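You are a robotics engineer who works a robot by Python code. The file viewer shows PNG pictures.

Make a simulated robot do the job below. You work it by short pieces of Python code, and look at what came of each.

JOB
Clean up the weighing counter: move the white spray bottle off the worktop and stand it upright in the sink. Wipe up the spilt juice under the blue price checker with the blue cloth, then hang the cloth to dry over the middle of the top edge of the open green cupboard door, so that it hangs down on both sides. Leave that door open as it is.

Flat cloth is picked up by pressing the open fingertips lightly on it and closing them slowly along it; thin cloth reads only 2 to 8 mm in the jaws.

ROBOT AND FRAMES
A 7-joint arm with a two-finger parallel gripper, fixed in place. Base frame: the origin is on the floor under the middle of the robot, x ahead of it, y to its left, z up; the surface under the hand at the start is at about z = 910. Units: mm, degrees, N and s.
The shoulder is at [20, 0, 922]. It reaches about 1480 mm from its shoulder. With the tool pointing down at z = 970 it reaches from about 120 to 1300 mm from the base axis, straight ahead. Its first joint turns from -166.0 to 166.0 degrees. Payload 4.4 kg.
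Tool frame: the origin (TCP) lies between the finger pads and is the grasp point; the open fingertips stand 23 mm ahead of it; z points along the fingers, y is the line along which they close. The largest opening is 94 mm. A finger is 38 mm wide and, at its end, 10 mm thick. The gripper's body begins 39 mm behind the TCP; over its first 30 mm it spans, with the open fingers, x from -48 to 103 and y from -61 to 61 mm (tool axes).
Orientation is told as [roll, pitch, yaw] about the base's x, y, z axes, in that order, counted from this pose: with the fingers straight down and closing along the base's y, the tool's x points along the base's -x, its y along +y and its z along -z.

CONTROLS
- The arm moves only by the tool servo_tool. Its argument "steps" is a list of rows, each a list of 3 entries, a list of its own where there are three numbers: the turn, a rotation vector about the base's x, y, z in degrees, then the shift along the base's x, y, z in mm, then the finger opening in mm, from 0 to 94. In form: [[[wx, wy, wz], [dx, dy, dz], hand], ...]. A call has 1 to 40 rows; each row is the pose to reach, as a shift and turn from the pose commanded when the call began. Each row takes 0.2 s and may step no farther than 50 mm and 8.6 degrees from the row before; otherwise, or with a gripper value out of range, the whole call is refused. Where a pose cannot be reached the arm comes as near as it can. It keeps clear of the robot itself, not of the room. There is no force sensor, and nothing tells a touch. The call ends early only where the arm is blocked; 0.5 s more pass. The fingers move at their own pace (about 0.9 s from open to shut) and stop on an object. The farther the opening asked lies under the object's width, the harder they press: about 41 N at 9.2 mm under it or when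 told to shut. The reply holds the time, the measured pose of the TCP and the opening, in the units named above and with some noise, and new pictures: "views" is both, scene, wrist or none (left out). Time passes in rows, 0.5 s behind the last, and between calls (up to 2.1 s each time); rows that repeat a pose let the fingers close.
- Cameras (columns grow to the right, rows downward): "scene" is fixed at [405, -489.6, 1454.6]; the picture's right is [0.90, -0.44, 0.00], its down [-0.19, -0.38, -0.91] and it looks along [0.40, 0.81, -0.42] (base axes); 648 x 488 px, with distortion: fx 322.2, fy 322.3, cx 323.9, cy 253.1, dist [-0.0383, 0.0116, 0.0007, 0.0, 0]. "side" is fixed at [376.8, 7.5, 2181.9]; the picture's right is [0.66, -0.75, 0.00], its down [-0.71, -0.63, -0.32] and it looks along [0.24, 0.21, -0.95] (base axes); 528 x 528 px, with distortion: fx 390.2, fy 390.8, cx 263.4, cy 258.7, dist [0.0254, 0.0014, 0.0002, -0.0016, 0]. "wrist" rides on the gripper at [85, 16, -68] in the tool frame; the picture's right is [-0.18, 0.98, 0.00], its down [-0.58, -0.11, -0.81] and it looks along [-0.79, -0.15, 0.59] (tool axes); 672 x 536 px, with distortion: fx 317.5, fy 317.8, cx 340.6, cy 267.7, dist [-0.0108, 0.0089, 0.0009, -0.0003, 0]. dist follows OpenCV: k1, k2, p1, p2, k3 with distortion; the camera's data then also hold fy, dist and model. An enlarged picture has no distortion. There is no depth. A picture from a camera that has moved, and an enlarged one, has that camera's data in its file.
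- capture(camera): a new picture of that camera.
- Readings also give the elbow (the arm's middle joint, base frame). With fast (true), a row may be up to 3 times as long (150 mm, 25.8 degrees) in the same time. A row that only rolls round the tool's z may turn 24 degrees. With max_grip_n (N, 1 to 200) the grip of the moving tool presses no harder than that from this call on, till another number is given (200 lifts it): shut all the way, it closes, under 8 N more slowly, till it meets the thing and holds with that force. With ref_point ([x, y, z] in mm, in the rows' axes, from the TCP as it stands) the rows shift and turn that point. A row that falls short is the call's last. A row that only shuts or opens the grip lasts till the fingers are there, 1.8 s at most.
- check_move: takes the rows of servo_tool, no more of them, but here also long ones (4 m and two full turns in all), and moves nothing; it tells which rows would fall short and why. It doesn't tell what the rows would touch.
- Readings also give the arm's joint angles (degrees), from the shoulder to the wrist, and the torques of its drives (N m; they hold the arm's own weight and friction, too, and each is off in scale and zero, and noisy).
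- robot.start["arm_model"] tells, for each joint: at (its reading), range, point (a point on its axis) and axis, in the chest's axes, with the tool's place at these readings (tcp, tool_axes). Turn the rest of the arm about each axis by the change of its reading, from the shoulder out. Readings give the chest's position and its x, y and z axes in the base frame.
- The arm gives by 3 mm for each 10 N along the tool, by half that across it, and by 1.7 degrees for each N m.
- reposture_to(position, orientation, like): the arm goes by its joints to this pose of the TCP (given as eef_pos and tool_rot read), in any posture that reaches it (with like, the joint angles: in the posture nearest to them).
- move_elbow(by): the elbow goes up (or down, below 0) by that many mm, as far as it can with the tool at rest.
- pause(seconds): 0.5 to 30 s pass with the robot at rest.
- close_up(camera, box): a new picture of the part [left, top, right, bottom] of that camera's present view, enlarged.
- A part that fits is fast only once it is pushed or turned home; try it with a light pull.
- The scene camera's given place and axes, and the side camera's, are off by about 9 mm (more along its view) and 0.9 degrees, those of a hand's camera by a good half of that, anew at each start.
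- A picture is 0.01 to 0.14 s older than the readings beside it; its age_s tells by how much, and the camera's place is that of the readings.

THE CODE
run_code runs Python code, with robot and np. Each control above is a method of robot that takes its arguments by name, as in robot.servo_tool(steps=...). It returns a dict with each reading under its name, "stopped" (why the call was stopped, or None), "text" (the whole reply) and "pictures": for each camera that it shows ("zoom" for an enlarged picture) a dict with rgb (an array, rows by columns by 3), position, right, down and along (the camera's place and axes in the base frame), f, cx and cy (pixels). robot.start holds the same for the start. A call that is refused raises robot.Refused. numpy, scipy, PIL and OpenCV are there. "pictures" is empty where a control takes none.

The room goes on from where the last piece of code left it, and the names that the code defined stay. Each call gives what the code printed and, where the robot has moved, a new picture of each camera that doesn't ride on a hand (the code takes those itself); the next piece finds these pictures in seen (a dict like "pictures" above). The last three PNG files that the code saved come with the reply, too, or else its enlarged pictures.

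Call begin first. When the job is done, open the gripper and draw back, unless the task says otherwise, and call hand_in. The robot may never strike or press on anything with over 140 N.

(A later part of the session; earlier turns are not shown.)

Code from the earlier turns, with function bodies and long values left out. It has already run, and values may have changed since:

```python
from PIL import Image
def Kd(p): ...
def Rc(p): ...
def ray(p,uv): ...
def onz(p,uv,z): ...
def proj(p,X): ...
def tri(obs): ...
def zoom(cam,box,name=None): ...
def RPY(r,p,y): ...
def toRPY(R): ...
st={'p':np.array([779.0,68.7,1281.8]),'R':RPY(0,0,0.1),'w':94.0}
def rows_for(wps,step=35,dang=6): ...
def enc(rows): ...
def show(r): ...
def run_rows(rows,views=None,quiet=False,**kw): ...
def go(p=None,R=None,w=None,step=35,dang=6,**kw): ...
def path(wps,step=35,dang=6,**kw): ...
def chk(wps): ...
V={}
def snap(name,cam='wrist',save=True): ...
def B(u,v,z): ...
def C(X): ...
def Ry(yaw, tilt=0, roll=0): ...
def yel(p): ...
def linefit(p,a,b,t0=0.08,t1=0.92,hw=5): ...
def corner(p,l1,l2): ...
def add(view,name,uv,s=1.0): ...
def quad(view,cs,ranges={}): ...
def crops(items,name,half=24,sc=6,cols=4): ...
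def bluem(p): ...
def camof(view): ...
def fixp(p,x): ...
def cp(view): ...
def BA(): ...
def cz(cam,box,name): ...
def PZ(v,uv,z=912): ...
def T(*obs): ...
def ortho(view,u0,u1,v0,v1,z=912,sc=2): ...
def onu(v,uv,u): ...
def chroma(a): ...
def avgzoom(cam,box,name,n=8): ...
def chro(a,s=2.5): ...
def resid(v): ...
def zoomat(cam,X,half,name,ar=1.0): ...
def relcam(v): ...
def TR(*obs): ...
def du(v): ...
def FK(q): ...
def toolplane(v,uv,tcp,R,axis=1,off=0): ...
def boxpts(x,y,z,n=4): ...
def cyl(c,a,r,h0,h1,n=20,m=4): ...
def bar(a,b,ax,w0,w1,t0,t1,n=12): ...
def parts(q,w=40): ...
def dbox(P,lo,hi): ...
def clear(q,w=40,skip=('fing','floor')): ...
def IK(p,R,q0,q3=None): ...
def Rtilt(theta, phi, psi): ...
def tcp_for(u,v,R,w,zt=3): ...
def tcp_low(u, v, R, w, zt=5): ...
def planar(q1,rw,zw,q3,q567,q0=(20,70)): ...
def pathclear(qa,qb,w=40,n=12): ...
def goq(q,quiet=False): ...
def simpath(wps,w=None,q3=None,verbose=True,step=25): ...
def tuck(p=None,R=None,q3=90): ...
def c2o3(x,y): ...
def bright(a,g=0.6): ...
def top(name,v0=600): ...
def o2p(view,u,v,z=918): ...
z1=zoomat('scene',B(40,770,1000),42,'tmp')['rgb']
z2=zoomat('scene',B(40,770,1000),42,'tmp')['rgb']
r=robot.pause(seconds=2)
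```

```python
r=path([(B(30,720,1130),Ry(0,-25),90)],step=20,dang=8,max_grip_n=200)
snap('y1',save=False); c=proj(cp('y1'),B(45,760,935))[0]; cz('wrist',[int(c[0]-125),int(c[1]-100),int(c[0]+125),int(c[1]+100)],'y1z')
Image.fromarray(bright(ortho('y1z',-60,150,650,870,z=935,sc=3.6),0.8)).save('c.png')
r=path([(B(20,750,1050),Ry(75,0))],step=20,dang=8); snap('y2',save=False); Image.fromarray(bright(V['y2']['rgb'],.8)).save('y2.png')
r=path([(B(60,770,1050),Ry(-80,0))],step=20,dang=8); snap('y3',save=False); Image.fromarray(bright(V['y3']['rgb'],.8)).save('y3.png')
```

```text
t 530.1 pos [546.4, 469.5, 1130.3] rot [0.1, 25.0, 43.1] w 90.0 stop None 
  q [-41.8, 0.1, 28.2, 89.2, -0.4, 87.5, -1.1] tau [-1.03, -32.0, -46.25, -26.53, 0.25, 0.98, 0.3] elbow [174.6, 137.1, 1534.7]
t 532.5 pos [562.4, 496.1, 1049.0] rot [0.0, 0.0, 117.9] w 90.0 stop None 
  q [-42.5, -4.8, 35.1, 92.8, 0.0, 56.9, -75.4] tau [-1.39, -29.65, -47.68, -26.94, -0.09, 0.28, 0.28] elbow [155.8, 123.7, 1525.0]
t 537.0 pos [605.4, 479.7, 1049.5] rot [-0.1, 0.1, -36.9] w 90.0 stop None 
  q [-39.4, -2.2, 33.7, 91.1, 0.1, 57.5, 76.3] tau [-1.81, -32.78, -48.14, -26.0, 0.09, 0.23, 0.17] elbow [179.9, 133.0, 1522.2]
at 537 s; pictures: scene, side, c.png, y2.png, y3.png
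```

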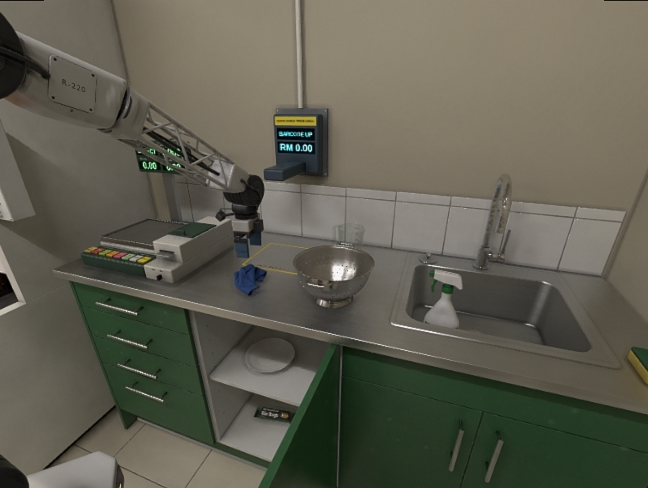

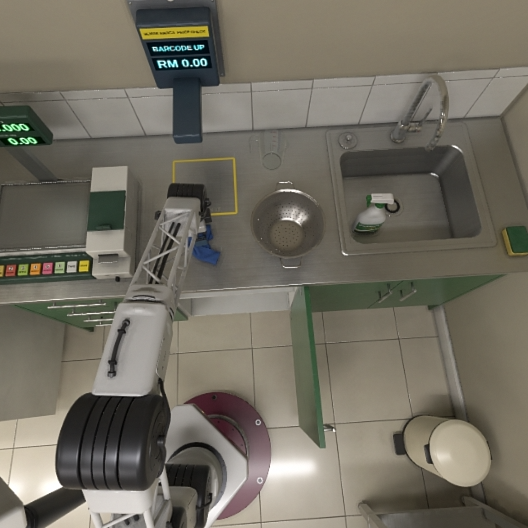

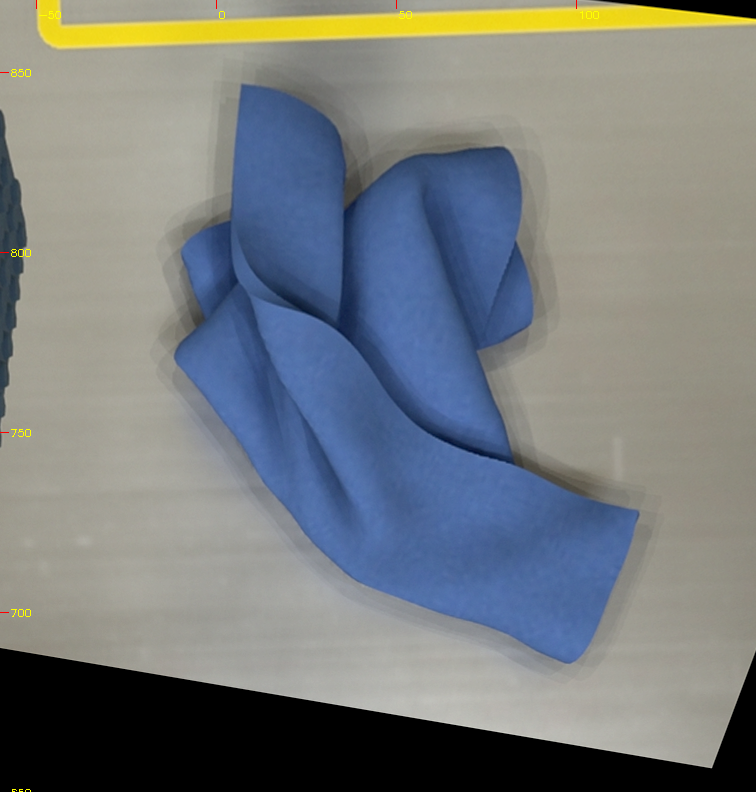

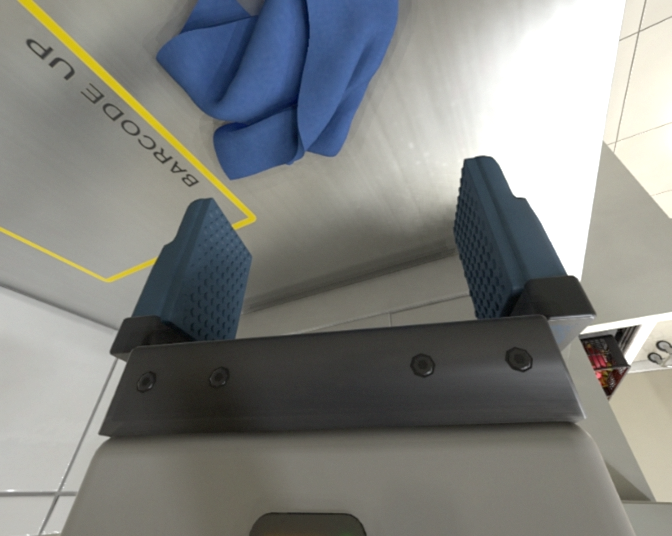

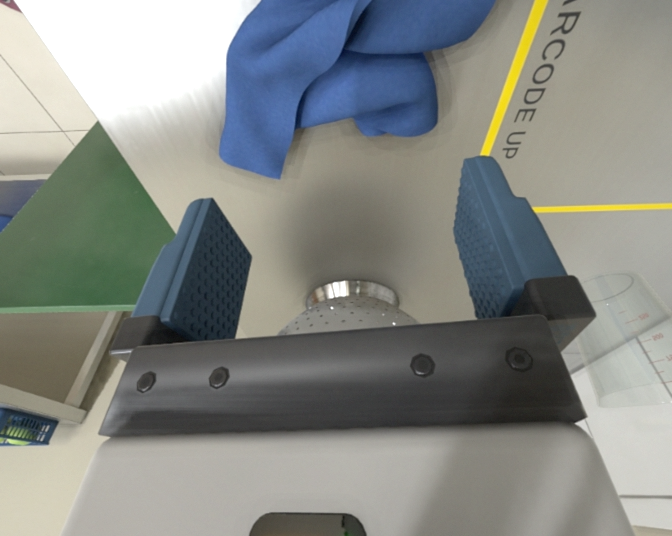

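```python
def sv(n): snap(n,save=False); Image.fromarray(bright(V[n]['rgb'],.8)).save(n+'.png')
r=path([(B(75,740,1040),Ry(0,0)),(B(75,735,1010),Ry(45,10))],step=20,dang=8); sv('y4')
r=path([(B(70,800,1030),Ry(100,0)),(B(65,815,1010),Ry(140,10))],step=20,dang=8); sv('y5')
r=path([(B(40,780,1050),Ry(40,0)),(B(-10,745,1010),Ry(-45,10))],step=20,dang=8); sv('y6')
```

```text
t 540.7 pos [588.1, 446.6, 1010.4] rot [-0.3, -10.1, 88.2] w 90.0 stop None 
  q [-36.2, -7.4, 38.9, 95.5, 10.7, 47.0, -58.8] tau [-2.51, -29.17, -47.59, -25.88, 0.35, 0.02, 0.27] elbow [160.0, 101.6, 1520.2]
t 543.6 pos [641.2, 508.8, 1011.1] rot [0.0, -9.9, -176.9] w 90.0 stop None 
  q [-38.1, 4.6, 34.9, 84.1, 6.3, 64.7, -148.2] tau [-0.95, -38.17, -50.72, -25.86, 0.22, 0.46, 0.28] elbow [239.1, 172.2, 1489.2]
t 548.8 pos [538.2, 516.8, 1010.6] rot [-0.2, -10.2, -2.1] w 90.0 stop None 
  q [-46.7, -7.4, 39.9, 94.0, -10.5, 47.5, 55.6] tau [-1.54, -29.65, -48.56, -26.02, -0.06, 0.23, 0.06] elbow [141.1, 132.1, 1516.5]
at 549 s; pictures: scene, side, y4.png, y5.png, y6.png
```

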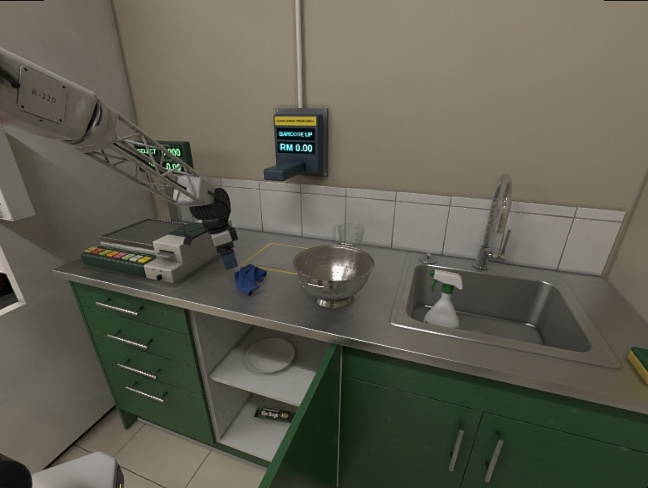

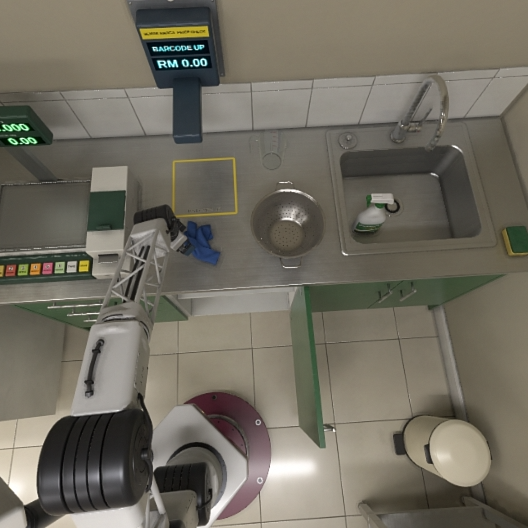

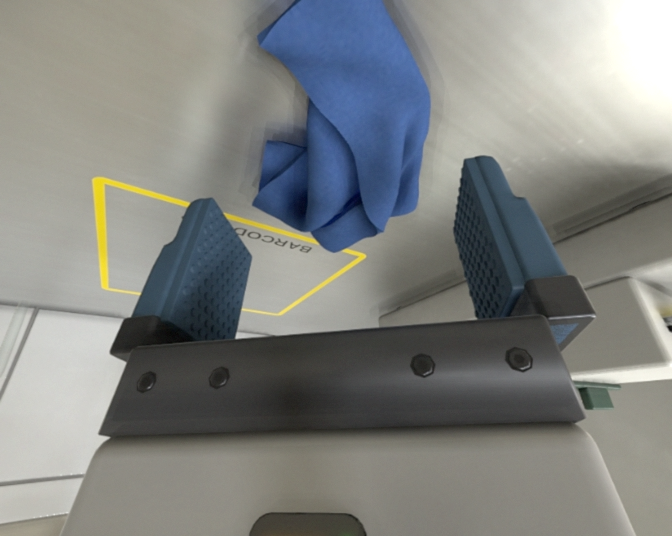

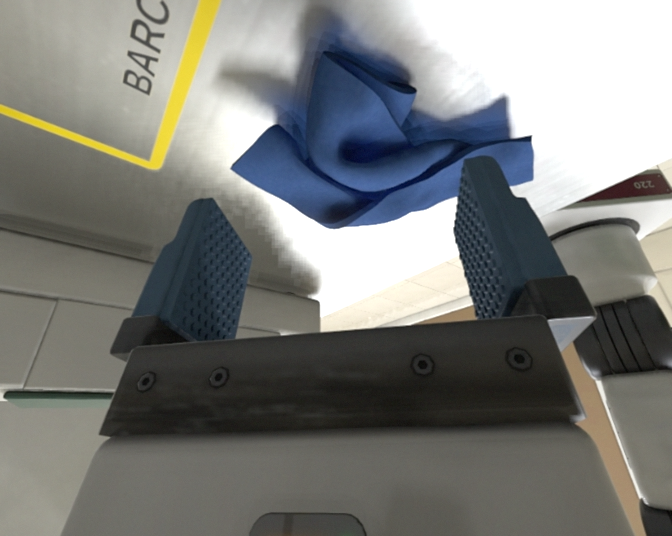

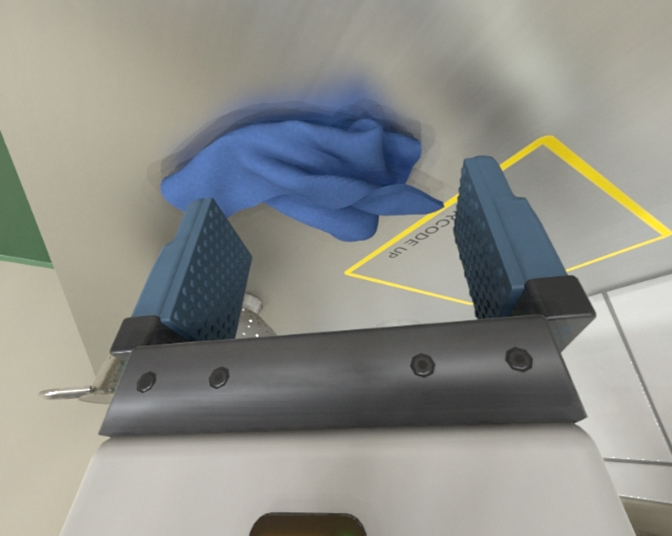

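```python
o=lambda u,v:o2p('y1z',u,v,935)
print('peak',T(('y1z',o(9,789)),('y4',(383,232)),('x7c',(303,299)),('y2',(304,152))))
print('A',T(('y1z',o(7,846.5)),('y5',(232,167)),('y6',(444,206)),('y2',(231,178))))
print('A2',T(('y1z',o(35,830)),('y5',(277,125)),('y2',(214,132))))
print('B',T(('y1z',o(117,728)),('y4',(258,38)),('y3',(280,178))))
print('tuck',T(('y1z',o(34,779)),('y4',(360,195)),('y2',(297,108))))
# edge curve from two views
e4=[(280,62),(300,90),(320,113),(340,135),(354,160),(359,185),(368,215)]
p1=cp('y1z'); pts=np.array([(117,728),(100,733),(82,742),(65,747),(55,753),(47,762),(40,772),(33,779),(20,784),(9,789)],float)
dense=np.vstack([np.linspace(a,b,20) for a,b in zip(pts[:-1],pts[1:])])
for uv in e4:
    best=min([T(('y1z',o(*d)),('y4',uv)) for d in dense[::2]],key=lambda x:x[1][0]); print(uv,best)
```

```text
peak (array([ 10. , 779.8, 954.4]), [1.5, 1.1, 0.8, 1.9])
A (array([  7.2, 842. , 939. ]), [1.8, 0.5, 0.8, 0.8])
A2 (array([ 36.1, 832.8, 928.8]), [0.8, 1.6, 0.8])
B (array([116.8, 726.2, 934.5]), [1.9, 1.1, 0.8])
tuck (array([ 31.8, 774.1, 940.2]), [3.3, 1.9, 2.1])
(280, 62) (array([103.7, 735.7, 922.3]), [0.0, 0.0])
(300, 90) (array([ 90. , 742.8, 921.7]), [0.0, 0.0])
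(320, 113) (array([ 75.7, 747.9, 922.1]), [0.1, 0.1])
(340, 135) (array([ 60.2, 753.5, 923.4]), [0.5, 0.5])
(354, 160) (array([ 54.2, 750.3, 941.2]), [0.7, 0.7])
(359, 185) (array([ 47.2, 754.9, 950.9]), [0.0, 0.0])
(368, 215) (array([ 65.7, 728.8, 992.7]), [0.0, 0.0])
at 549 s; pictures: none, as the robot has not moved
```

```python
Re=Ry(0)
r=path([(B(0,770,1050),Ry(-20,0),60),(B(12,822,1010),Re,36)],step=15,dang=8); sv('y7')
zoomat('scene',B(20,810,950),41,'y7c');
```

```text
t 551.0 pos [610.4, 551.4, 1009.5] rot [0.1, 0.4, 42.9] w 36.3 stop None 
  q [-43.0, 2.6, 35.9, 85.4, 0.2, 56.4, 0.0] tau [-2.44, -36.89, -50.84, -26.22, 0.12, 0.21, 0.35] elbow [213.2, 182.3, 1495.4]
at 551 s; pictures: scene, side, y7.png, y7c.png
```

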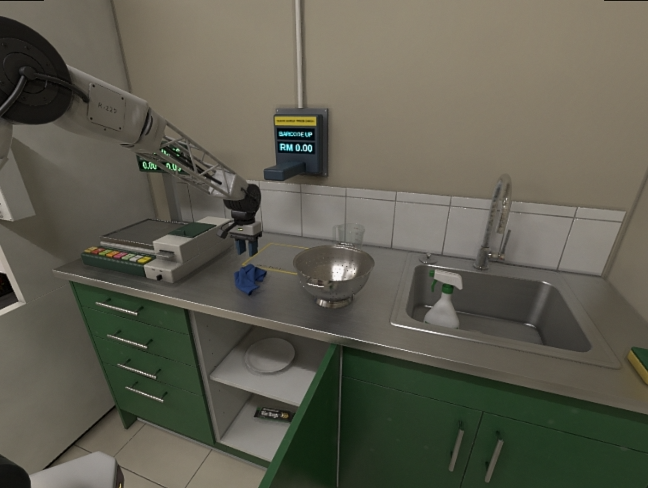

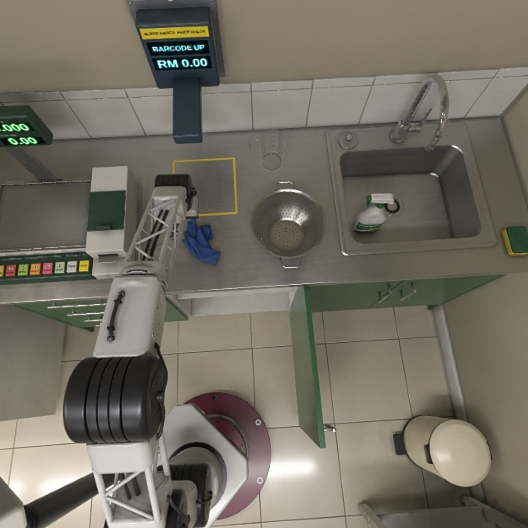

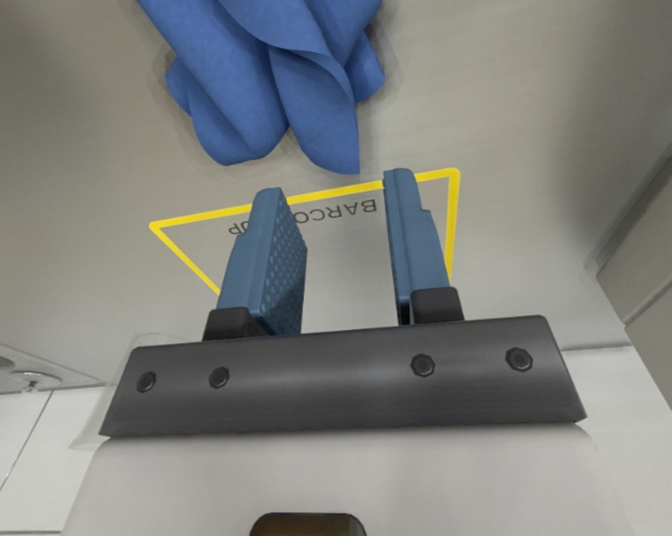

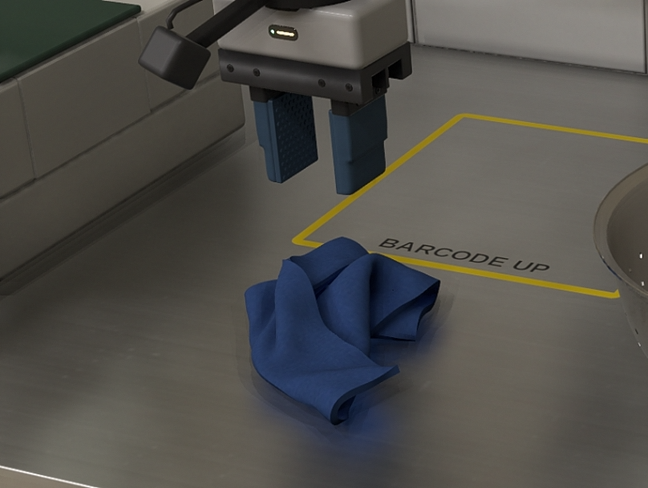

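```python
r=path([(B(17,832,1000),Re,42),(B(17,832,947),)],step=10); sv('y8')
r=run_rows([(st['p'].copy(),st['R'],w) for w in [34,26,18,10,0,0]]); sv('y9')
r=path([(B(17,825,990),),(B(30,770,1100),),(B(40,720,1260),)],step=12); robot.pause(seconds=2)
zoomat('scene',st['p']-[0,0,130],52,'z1c');
```

```text
t 553.0 pos [620.4, 556.3, 947.3] rot [0.1, 0.3, 42.8] w 42.1 stop None 
  q [-42.8, 5.4, 37.7, 85.1, 0.2, 52.0, -0.2] tau [-1.31, -39.03, -52.01, -24.96, 0.05, 0.24, 0.24] elbow [236.4, 202.9, 1471.6]
t 556.2 pos [620.6, 556.2, 947.5] rot [0.0, 0.3, 42.8] w 3.8 stop None 
  q [-42.8, 5.4, 37.7, 85.1, 0.0, 52.0, 0.0] tau [-2.12, -38.25, -51.22, -25.25, 0.23, 0.16, 0.13] elbow [236.4, 202.9, 1471.6]
t 562.4 pos [553.4, 462.1, 1260.6] rot [0.0, 0.3, 42.8] w 3.8 stop None 
  q [-40.9, -9.4, 26.9, 88.6, 0.0, 74.2, -1.9] tau [-1.25, -26.08, -44.89, -29.65, 0.12, 0.41, 0.13] elbow [91.9, 61.8, 1565.5]
at 565 s; pictures: scene, side, y8.png, y9.png, z1c.png
```

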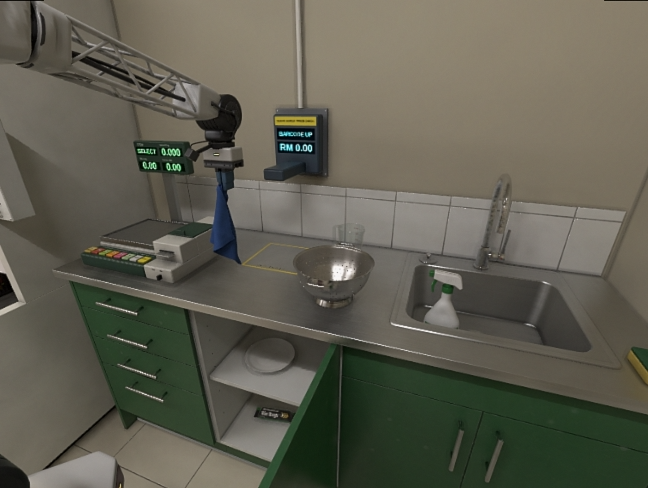

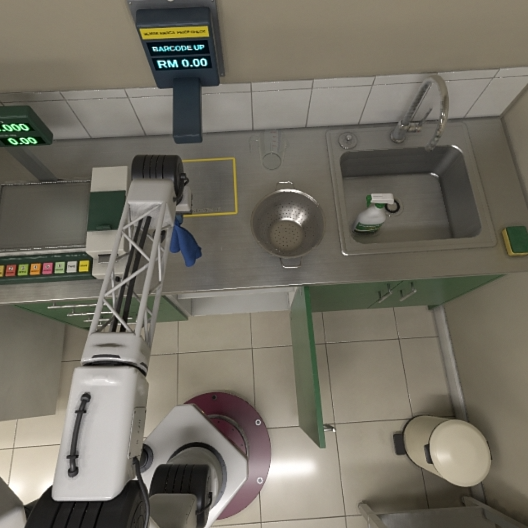

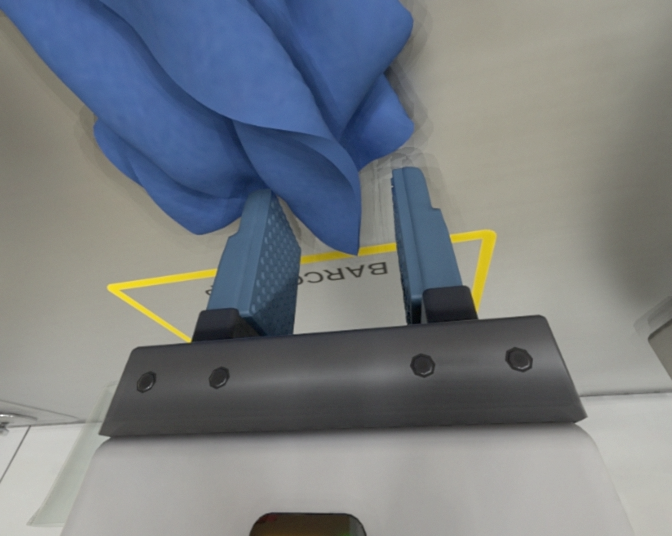

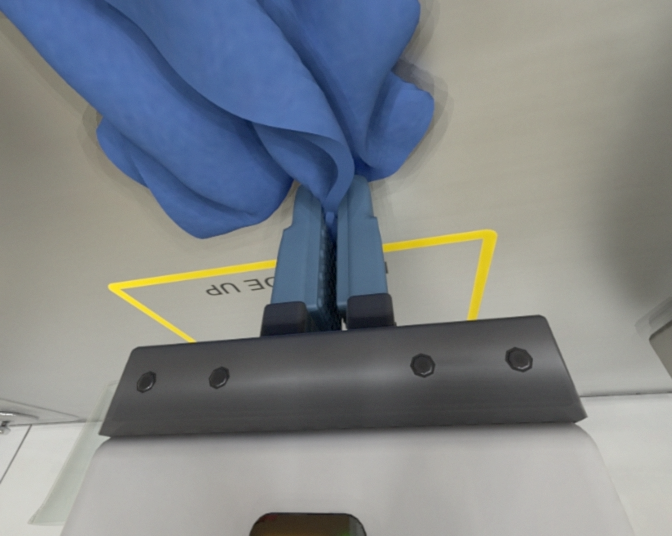

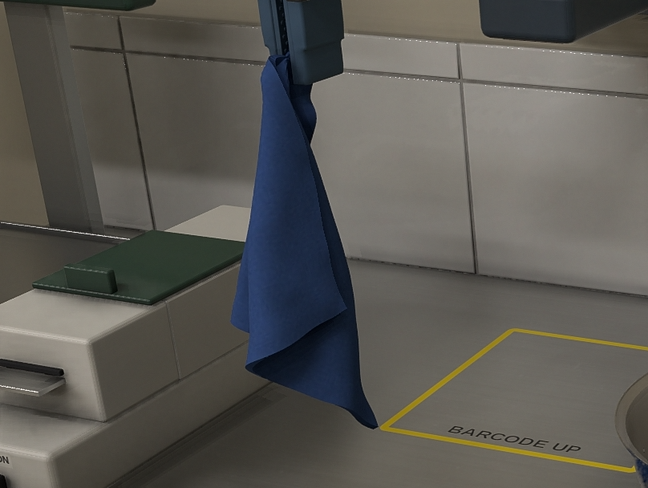

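```python
ims=[]
for y,t in [(0,45),(-50,45),(50,45),(100,45)]:
    r=go(B(40,720,1250),Ry(y,t),step=15,dang=7,quiet=True); robot.pause(seconds=1.5)
    z=zoomat('scene',st['p']-[0,0,130],50,'zz%d'%y); ims.append(bright(z['rgb'][:,150:498],.8))
print(r['width'],r['joint angles'])
Image.fromarray(np.hstack(ims)).save('c.png'); sv('z2')
```

```text
3.6 [-31.4, -12.1, 40.9, 79.6, 41.0, 91.2, -118.1]
at 584 s; pictures: scene, side, zz100.png, c.png, z2.png
```

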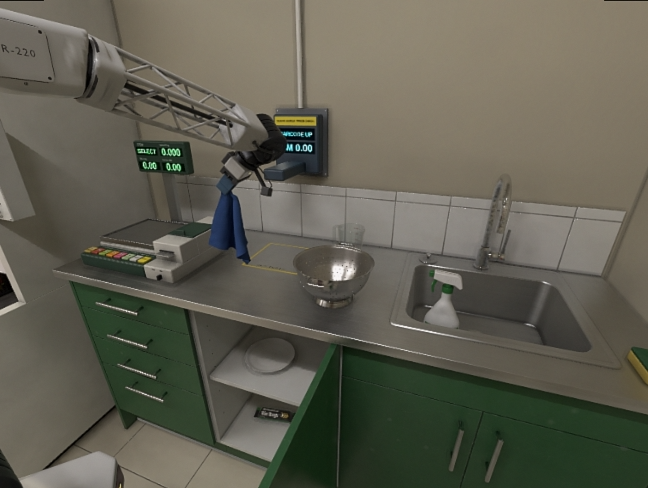

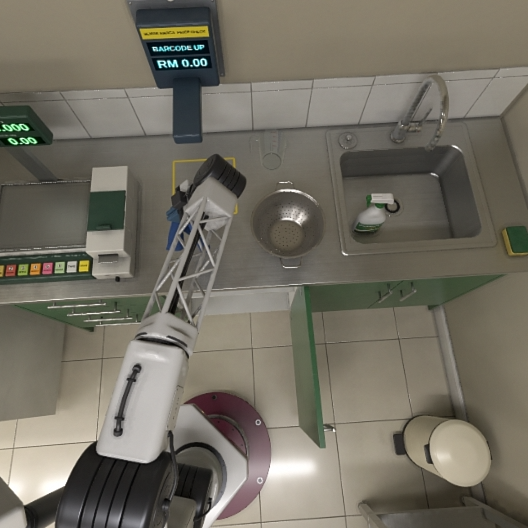

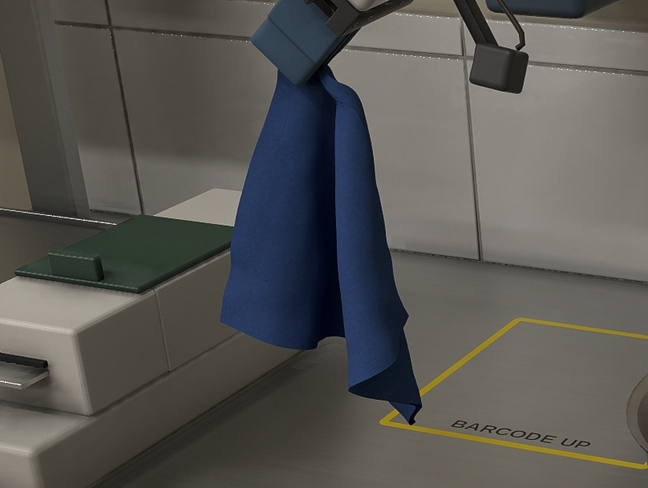

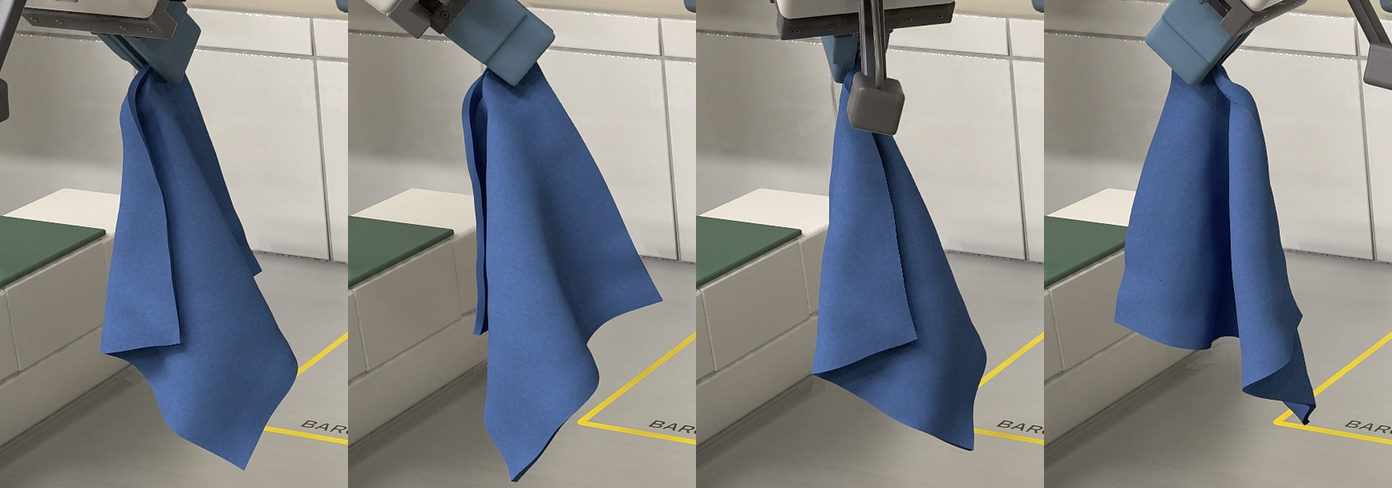

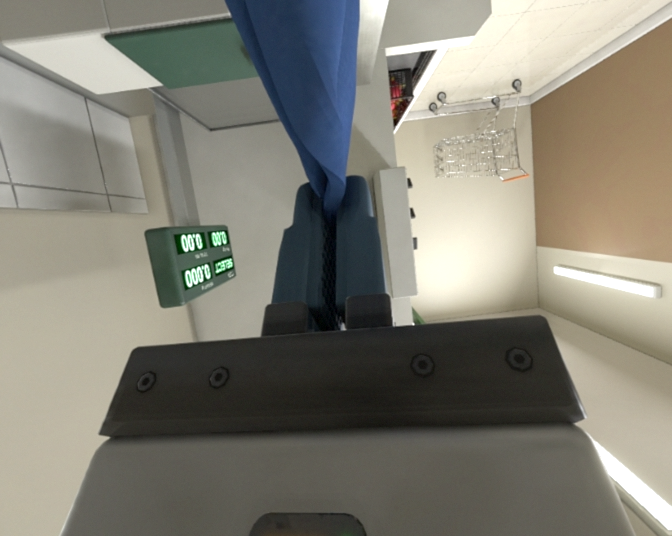

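```python
ims=[]
for y,t in [(45,60),(45,75),(0,75),(0,60)]:
    r=go(B(60,740,1240),Ry(y,t),step=15,dang=6,quiet=True); robot.pause(seconds=1.5)
    z=zoomat('scene',st['p']-[0,0,130],50,'tmp'); ims.append(bright(z['rgb'][:,150:498],.8))
print(r['width'],r['joint angles'])
Image.fromarray(np.hstack(ims)).save('c.png')
```

```text
3.9 [-38.3, -3.0, -0.7, 123.8, 91.3, 4.1, -93.6]
at 601 s; pictures: scene, side, tmp.png, c.png
```

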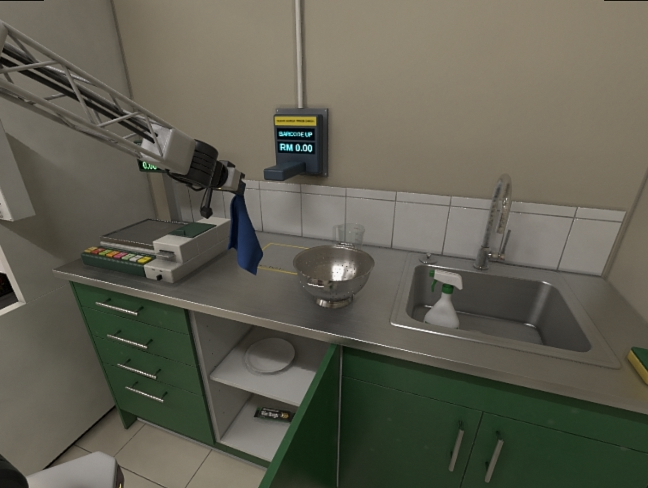

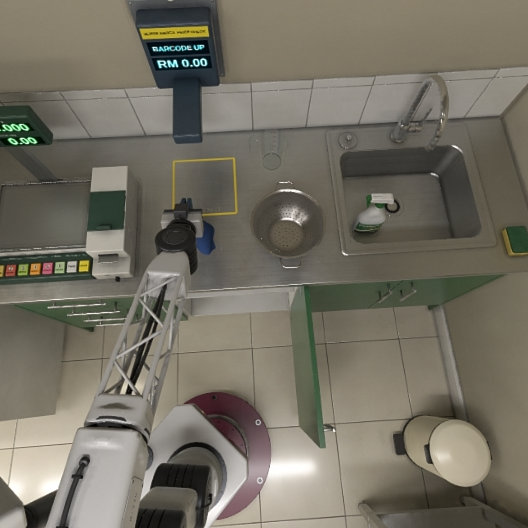

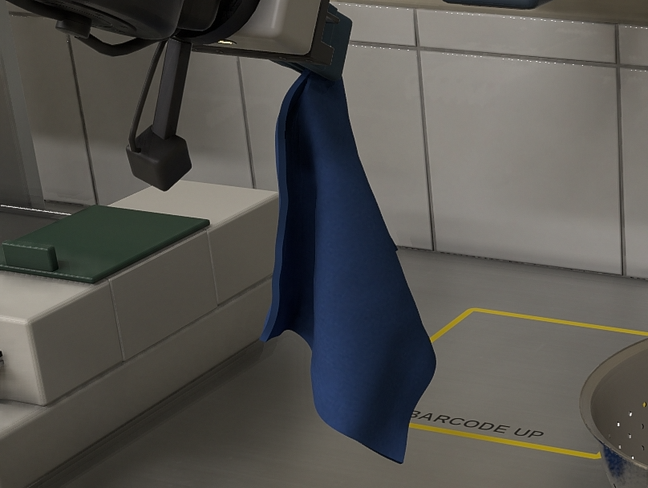

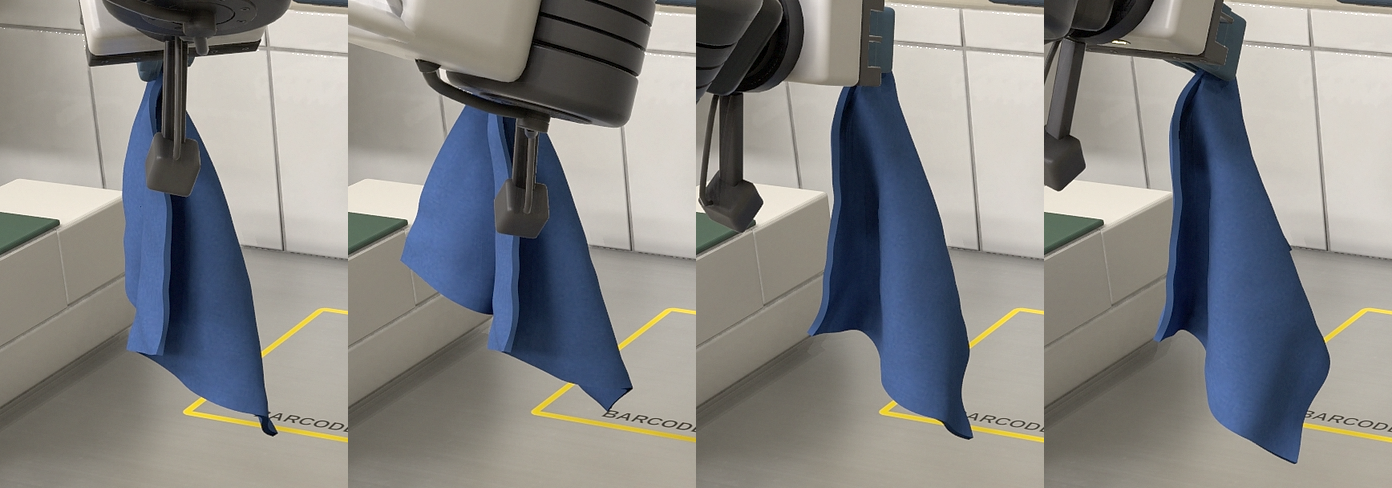

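```python
r=path([(B(80,770,1235),Ry(45,56)),(B(112,845,1215),Ry(45,56))],step=12,dang=5); robot.pause(seconds=1.5)
wps=[(B(110,843,1175),),(B(60,793,1110),),(B(20,753,1055),Ry(45,52))]
r=path(wps,step=9,dang=4); zoomat('scene',B(60,790,1000),55,'z3c'); zoomat('side',B(50,780,950),50,'z3s');
```

```text
t 605.6 pos [693.8, 494.6, 1213.7] rot [0.1, -56.1, 88.0] w 3.5 stop None 
  q [-27.5, 12.4, -1.3, 108.0, 68.1, 51.0, -102.1] tau [-0.82, -34.4, -39.96, -28.0, 1.17, 0.6, 0.18] elbow [183.6, 86.0, 1576.0]
t 612.5 pos [565.1, 499.9, 1055.5] rot [0.0, -52.2, 88.1] w 3.5 stop None 
  q [-33.6, 7.2, 7.4, 120.6, 80.6, 40.7, -118.4] tau [-1.91, -29.82, -36.71, -24.4, 0.56, 0.95, 0.34] elbow [166.1, 96.4, 1572.2]
at 613 s; pictures: scene, side, z3c.png, z3s.png
```

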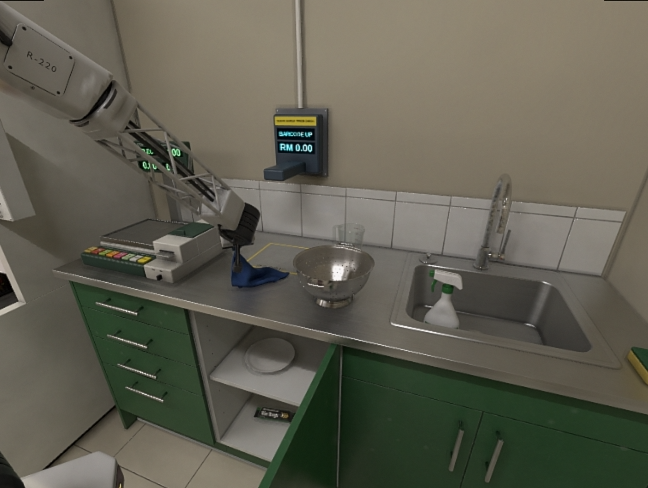

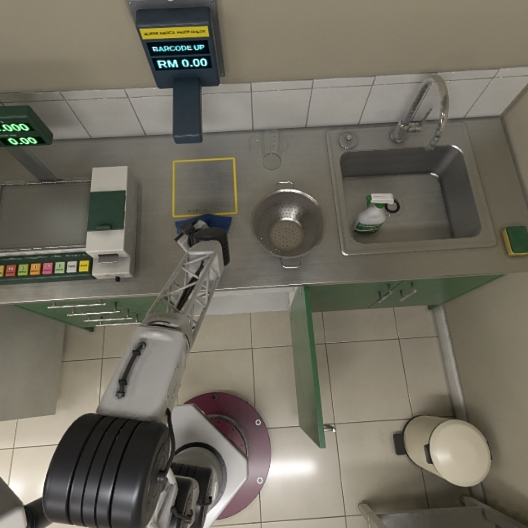

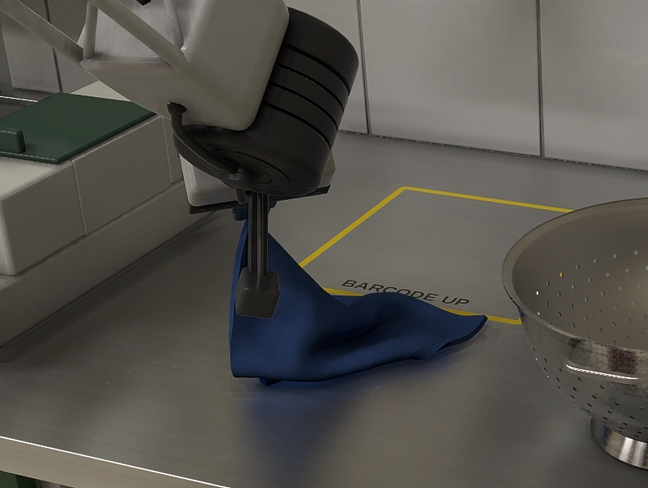

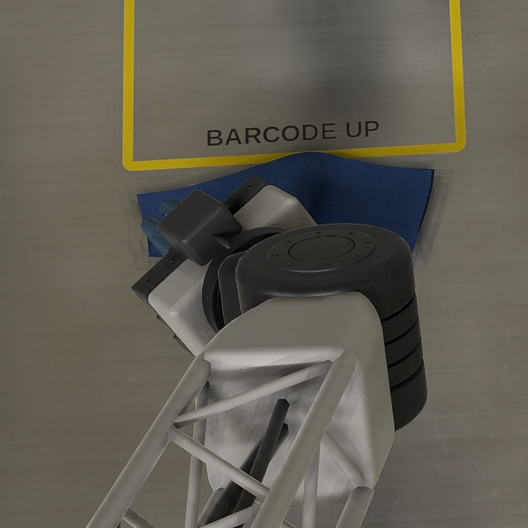

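```python
wps=[(B(-25,708,1010),Ry(45,42)),(B(-62,675,968),Ry(45,28))]
r=path(wps,step=9,dang=4); zoomat('scene',B(40,770,960),50,'z4c')
r=run_rows([(st['p'].copy(),st['R'],w) for w in [10,22,40]],quiet=True)
r=path([(B(-62,672,1030),None,60),(B(0,680,1110),Ry(20,0),90),(B(40,710,1150),Ry(0,-25))],step=20,dang=7)
top('z5',590)
```

```text
t 616.6 pos [449.8, 505.6, 969.0] rot [-0.2, -27.9, 88.2] w 3.6 stop None 
  q [-44.6, 7.7, 5.1, 127.9, 47.2, 25.9, -84.2] tau [-2.38, -28.29, -33.03, -22.25, 0.43, 0.21, 0.14] elbow [138.1, 118.8, 1574.2]
t 621.8 pos [547.7, 455.4, 1148.1] rot [-0.2, 24.8, 42.7] w 90.0 stop None 
  q [-41.0, 15.4, -4.4, 108.2, -0.9, 85.7, -1.5] tau [-3.34, -35.84, -37.86, -27.12, 0.1, 0.67, 0.09] elbow [171.3, 131.6, 1569.1]
at 622 s; pictures: scene, side, z4c.png, c.png, z5c.png
```

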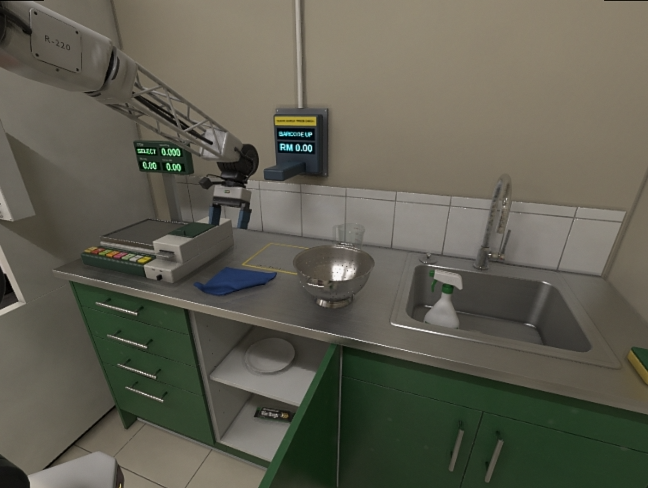

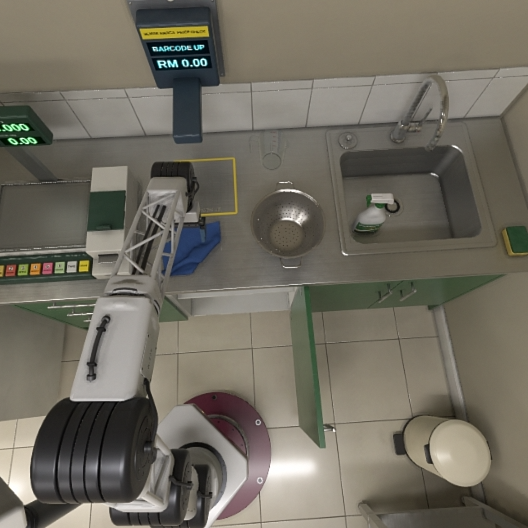

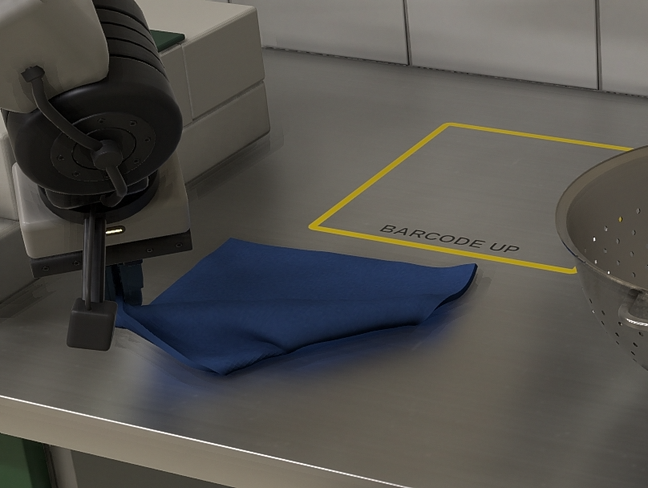

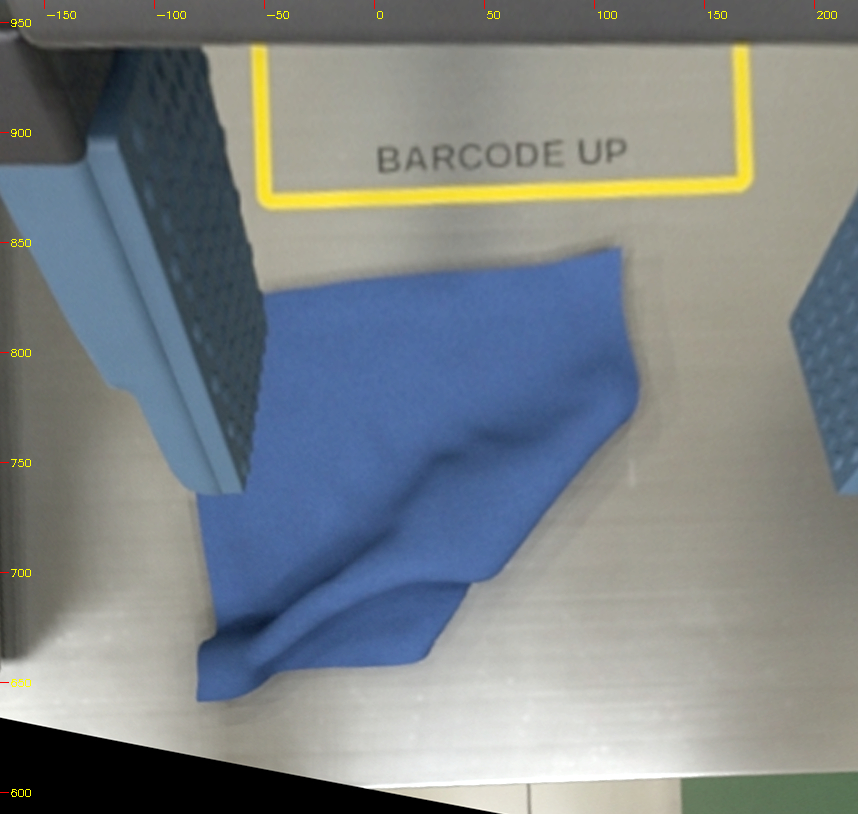

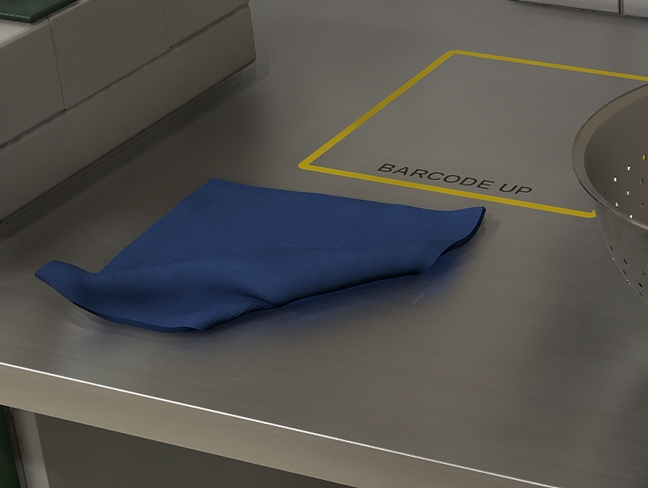

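```python
r=path([(B(15,760,1130),Ry(0,-25),94)],step=20,quiet=True); snap('a10',save=False)
Image.fromarray(bright(ortho('a10',-130,150,630,880,z=915.5,sc=3),0.8)).save('c.png')
m=bluem({'rgb':ortho('a10',-130,150,630,880,z=915.5,sc=3)})
ys,xs=np.nonzero(m); pu=xs/3-130; pv=880-ys/3
for u in [-80,-40,0,20,40,80,105]:
    s_=np.abs(pu-u)<1; print(u,pv[s_].max() if s_.any() else None)
print('D',PZ('z5c',(212,179),915.5),'C',PZ('z5c',(483,207),920))
```

```text
-80 825.0
-40 829.3333333333334
0 835.0
20 837.0
40 838.0
80 841.6666666666666
105 847.0
D [-91.7 828.4 915.5] C [105.8 852.1 920. ]
at 623 s; pictures: scene, side, c.png
```

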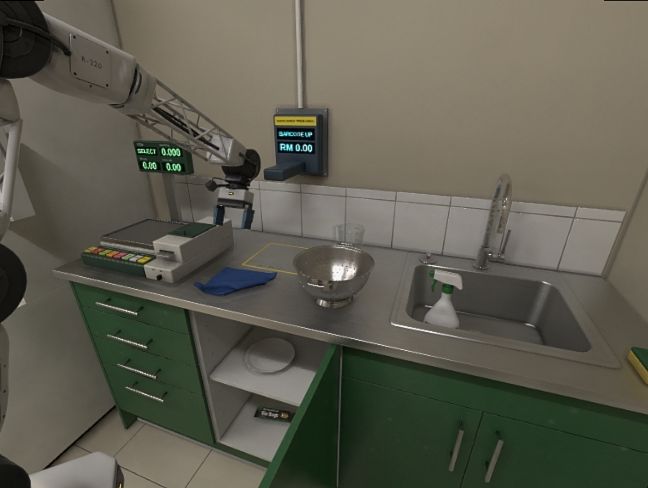

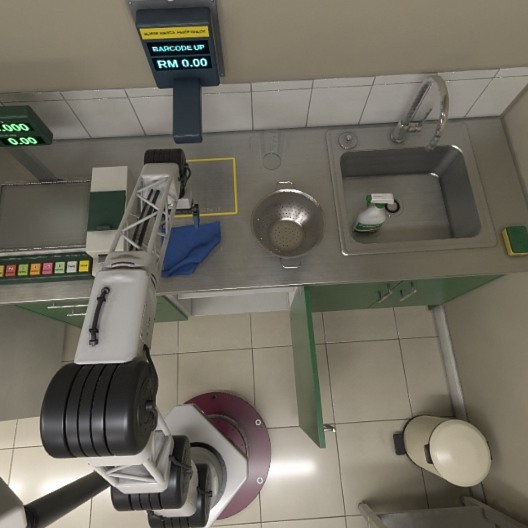

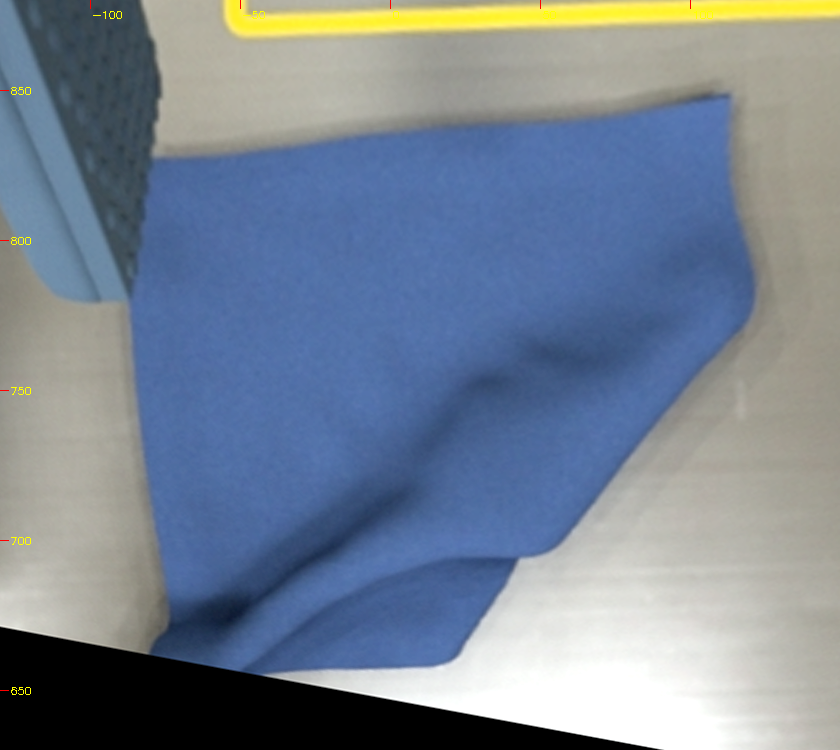

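```python
Re=Ry(-84)
r=path([(B(14,800,1060),Ry(-50,0),60),(B(14,807,1000),Re,42),(B(14,807,948),Re,42)],step=15,dang=8,quiet=True); base=np.array(r['joint torques'])
for z in [942,939,937.5,936]:
    r=go(B(14,807,z),step=4,quiet=True); tq=np.array(r['joint torques']); print(z,C(r['eef_pos']),r['tool_rot'],(tq-base)[1:6])
    if (tq-base)[1:4].sum()>8: break
sv('b10')
r=run_rows([(st['p'].copy(),st['R'],w) for w in list(np.arange(38,-1,-4.2))+[0,0]]); sv('b11')
r=path([(B(14,800,980),),(B(25,750,1080),),(B(40,720,1220),)],step=12); robot.pause(seconds=2)
zoomat('scene',st['p']-[0,0,100],48,'b12');
```

```text
942 [ 14.2 806.7 940.7] [-0.1, -0.1, -40.8] [-0.9 -0.7 -1.  -0.1  0.1]
939 [ 14.  807.4 939.3] [-0.1, -0.1, -40.8] [-1.7 -0.8  0.3 -0.2  0. ]
937.5 [ 14.7 808.1 938. ] [-0.1, -0.1, -40.8] [ 0.1  1.2  0.9 -0.1 -0. ]
936 [ 14.5 807.9 937.8] [-0.1, -0.1, -40.8] [ 0.6  2.4  1.8 -0.2  0. ]
t 642.6 pos [600.4, 540.4, 938.1] rot [-0.1, -0.2, -41.0] w 7.1 stop None 
  q [-43.0, 21.4, 4.7, 108.7, -0.2, 45.3, 84.1] tau [-1.35, -38.87, -39.95, -21.99, 0.13, 0.28, 0.2] elbow [251.6, 212.1, 1521.0]
t 648.2 pos [553.2, 460.7, 1220.2] rot [-0.1, -0.2, -41.0] w 7.0 stop None 
  q [-40.9, 6.0, -1.3, 108.0, -0.2, 67.5, 81.9] tau [-1.38, -28.21, -35.94, -28.52, 0.07, 0.29, 0.21] elbow [105.6, 75.6, 1593.9]
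at 650 s; pictures: scene, side, b10.png, b11.png, b12.png
```

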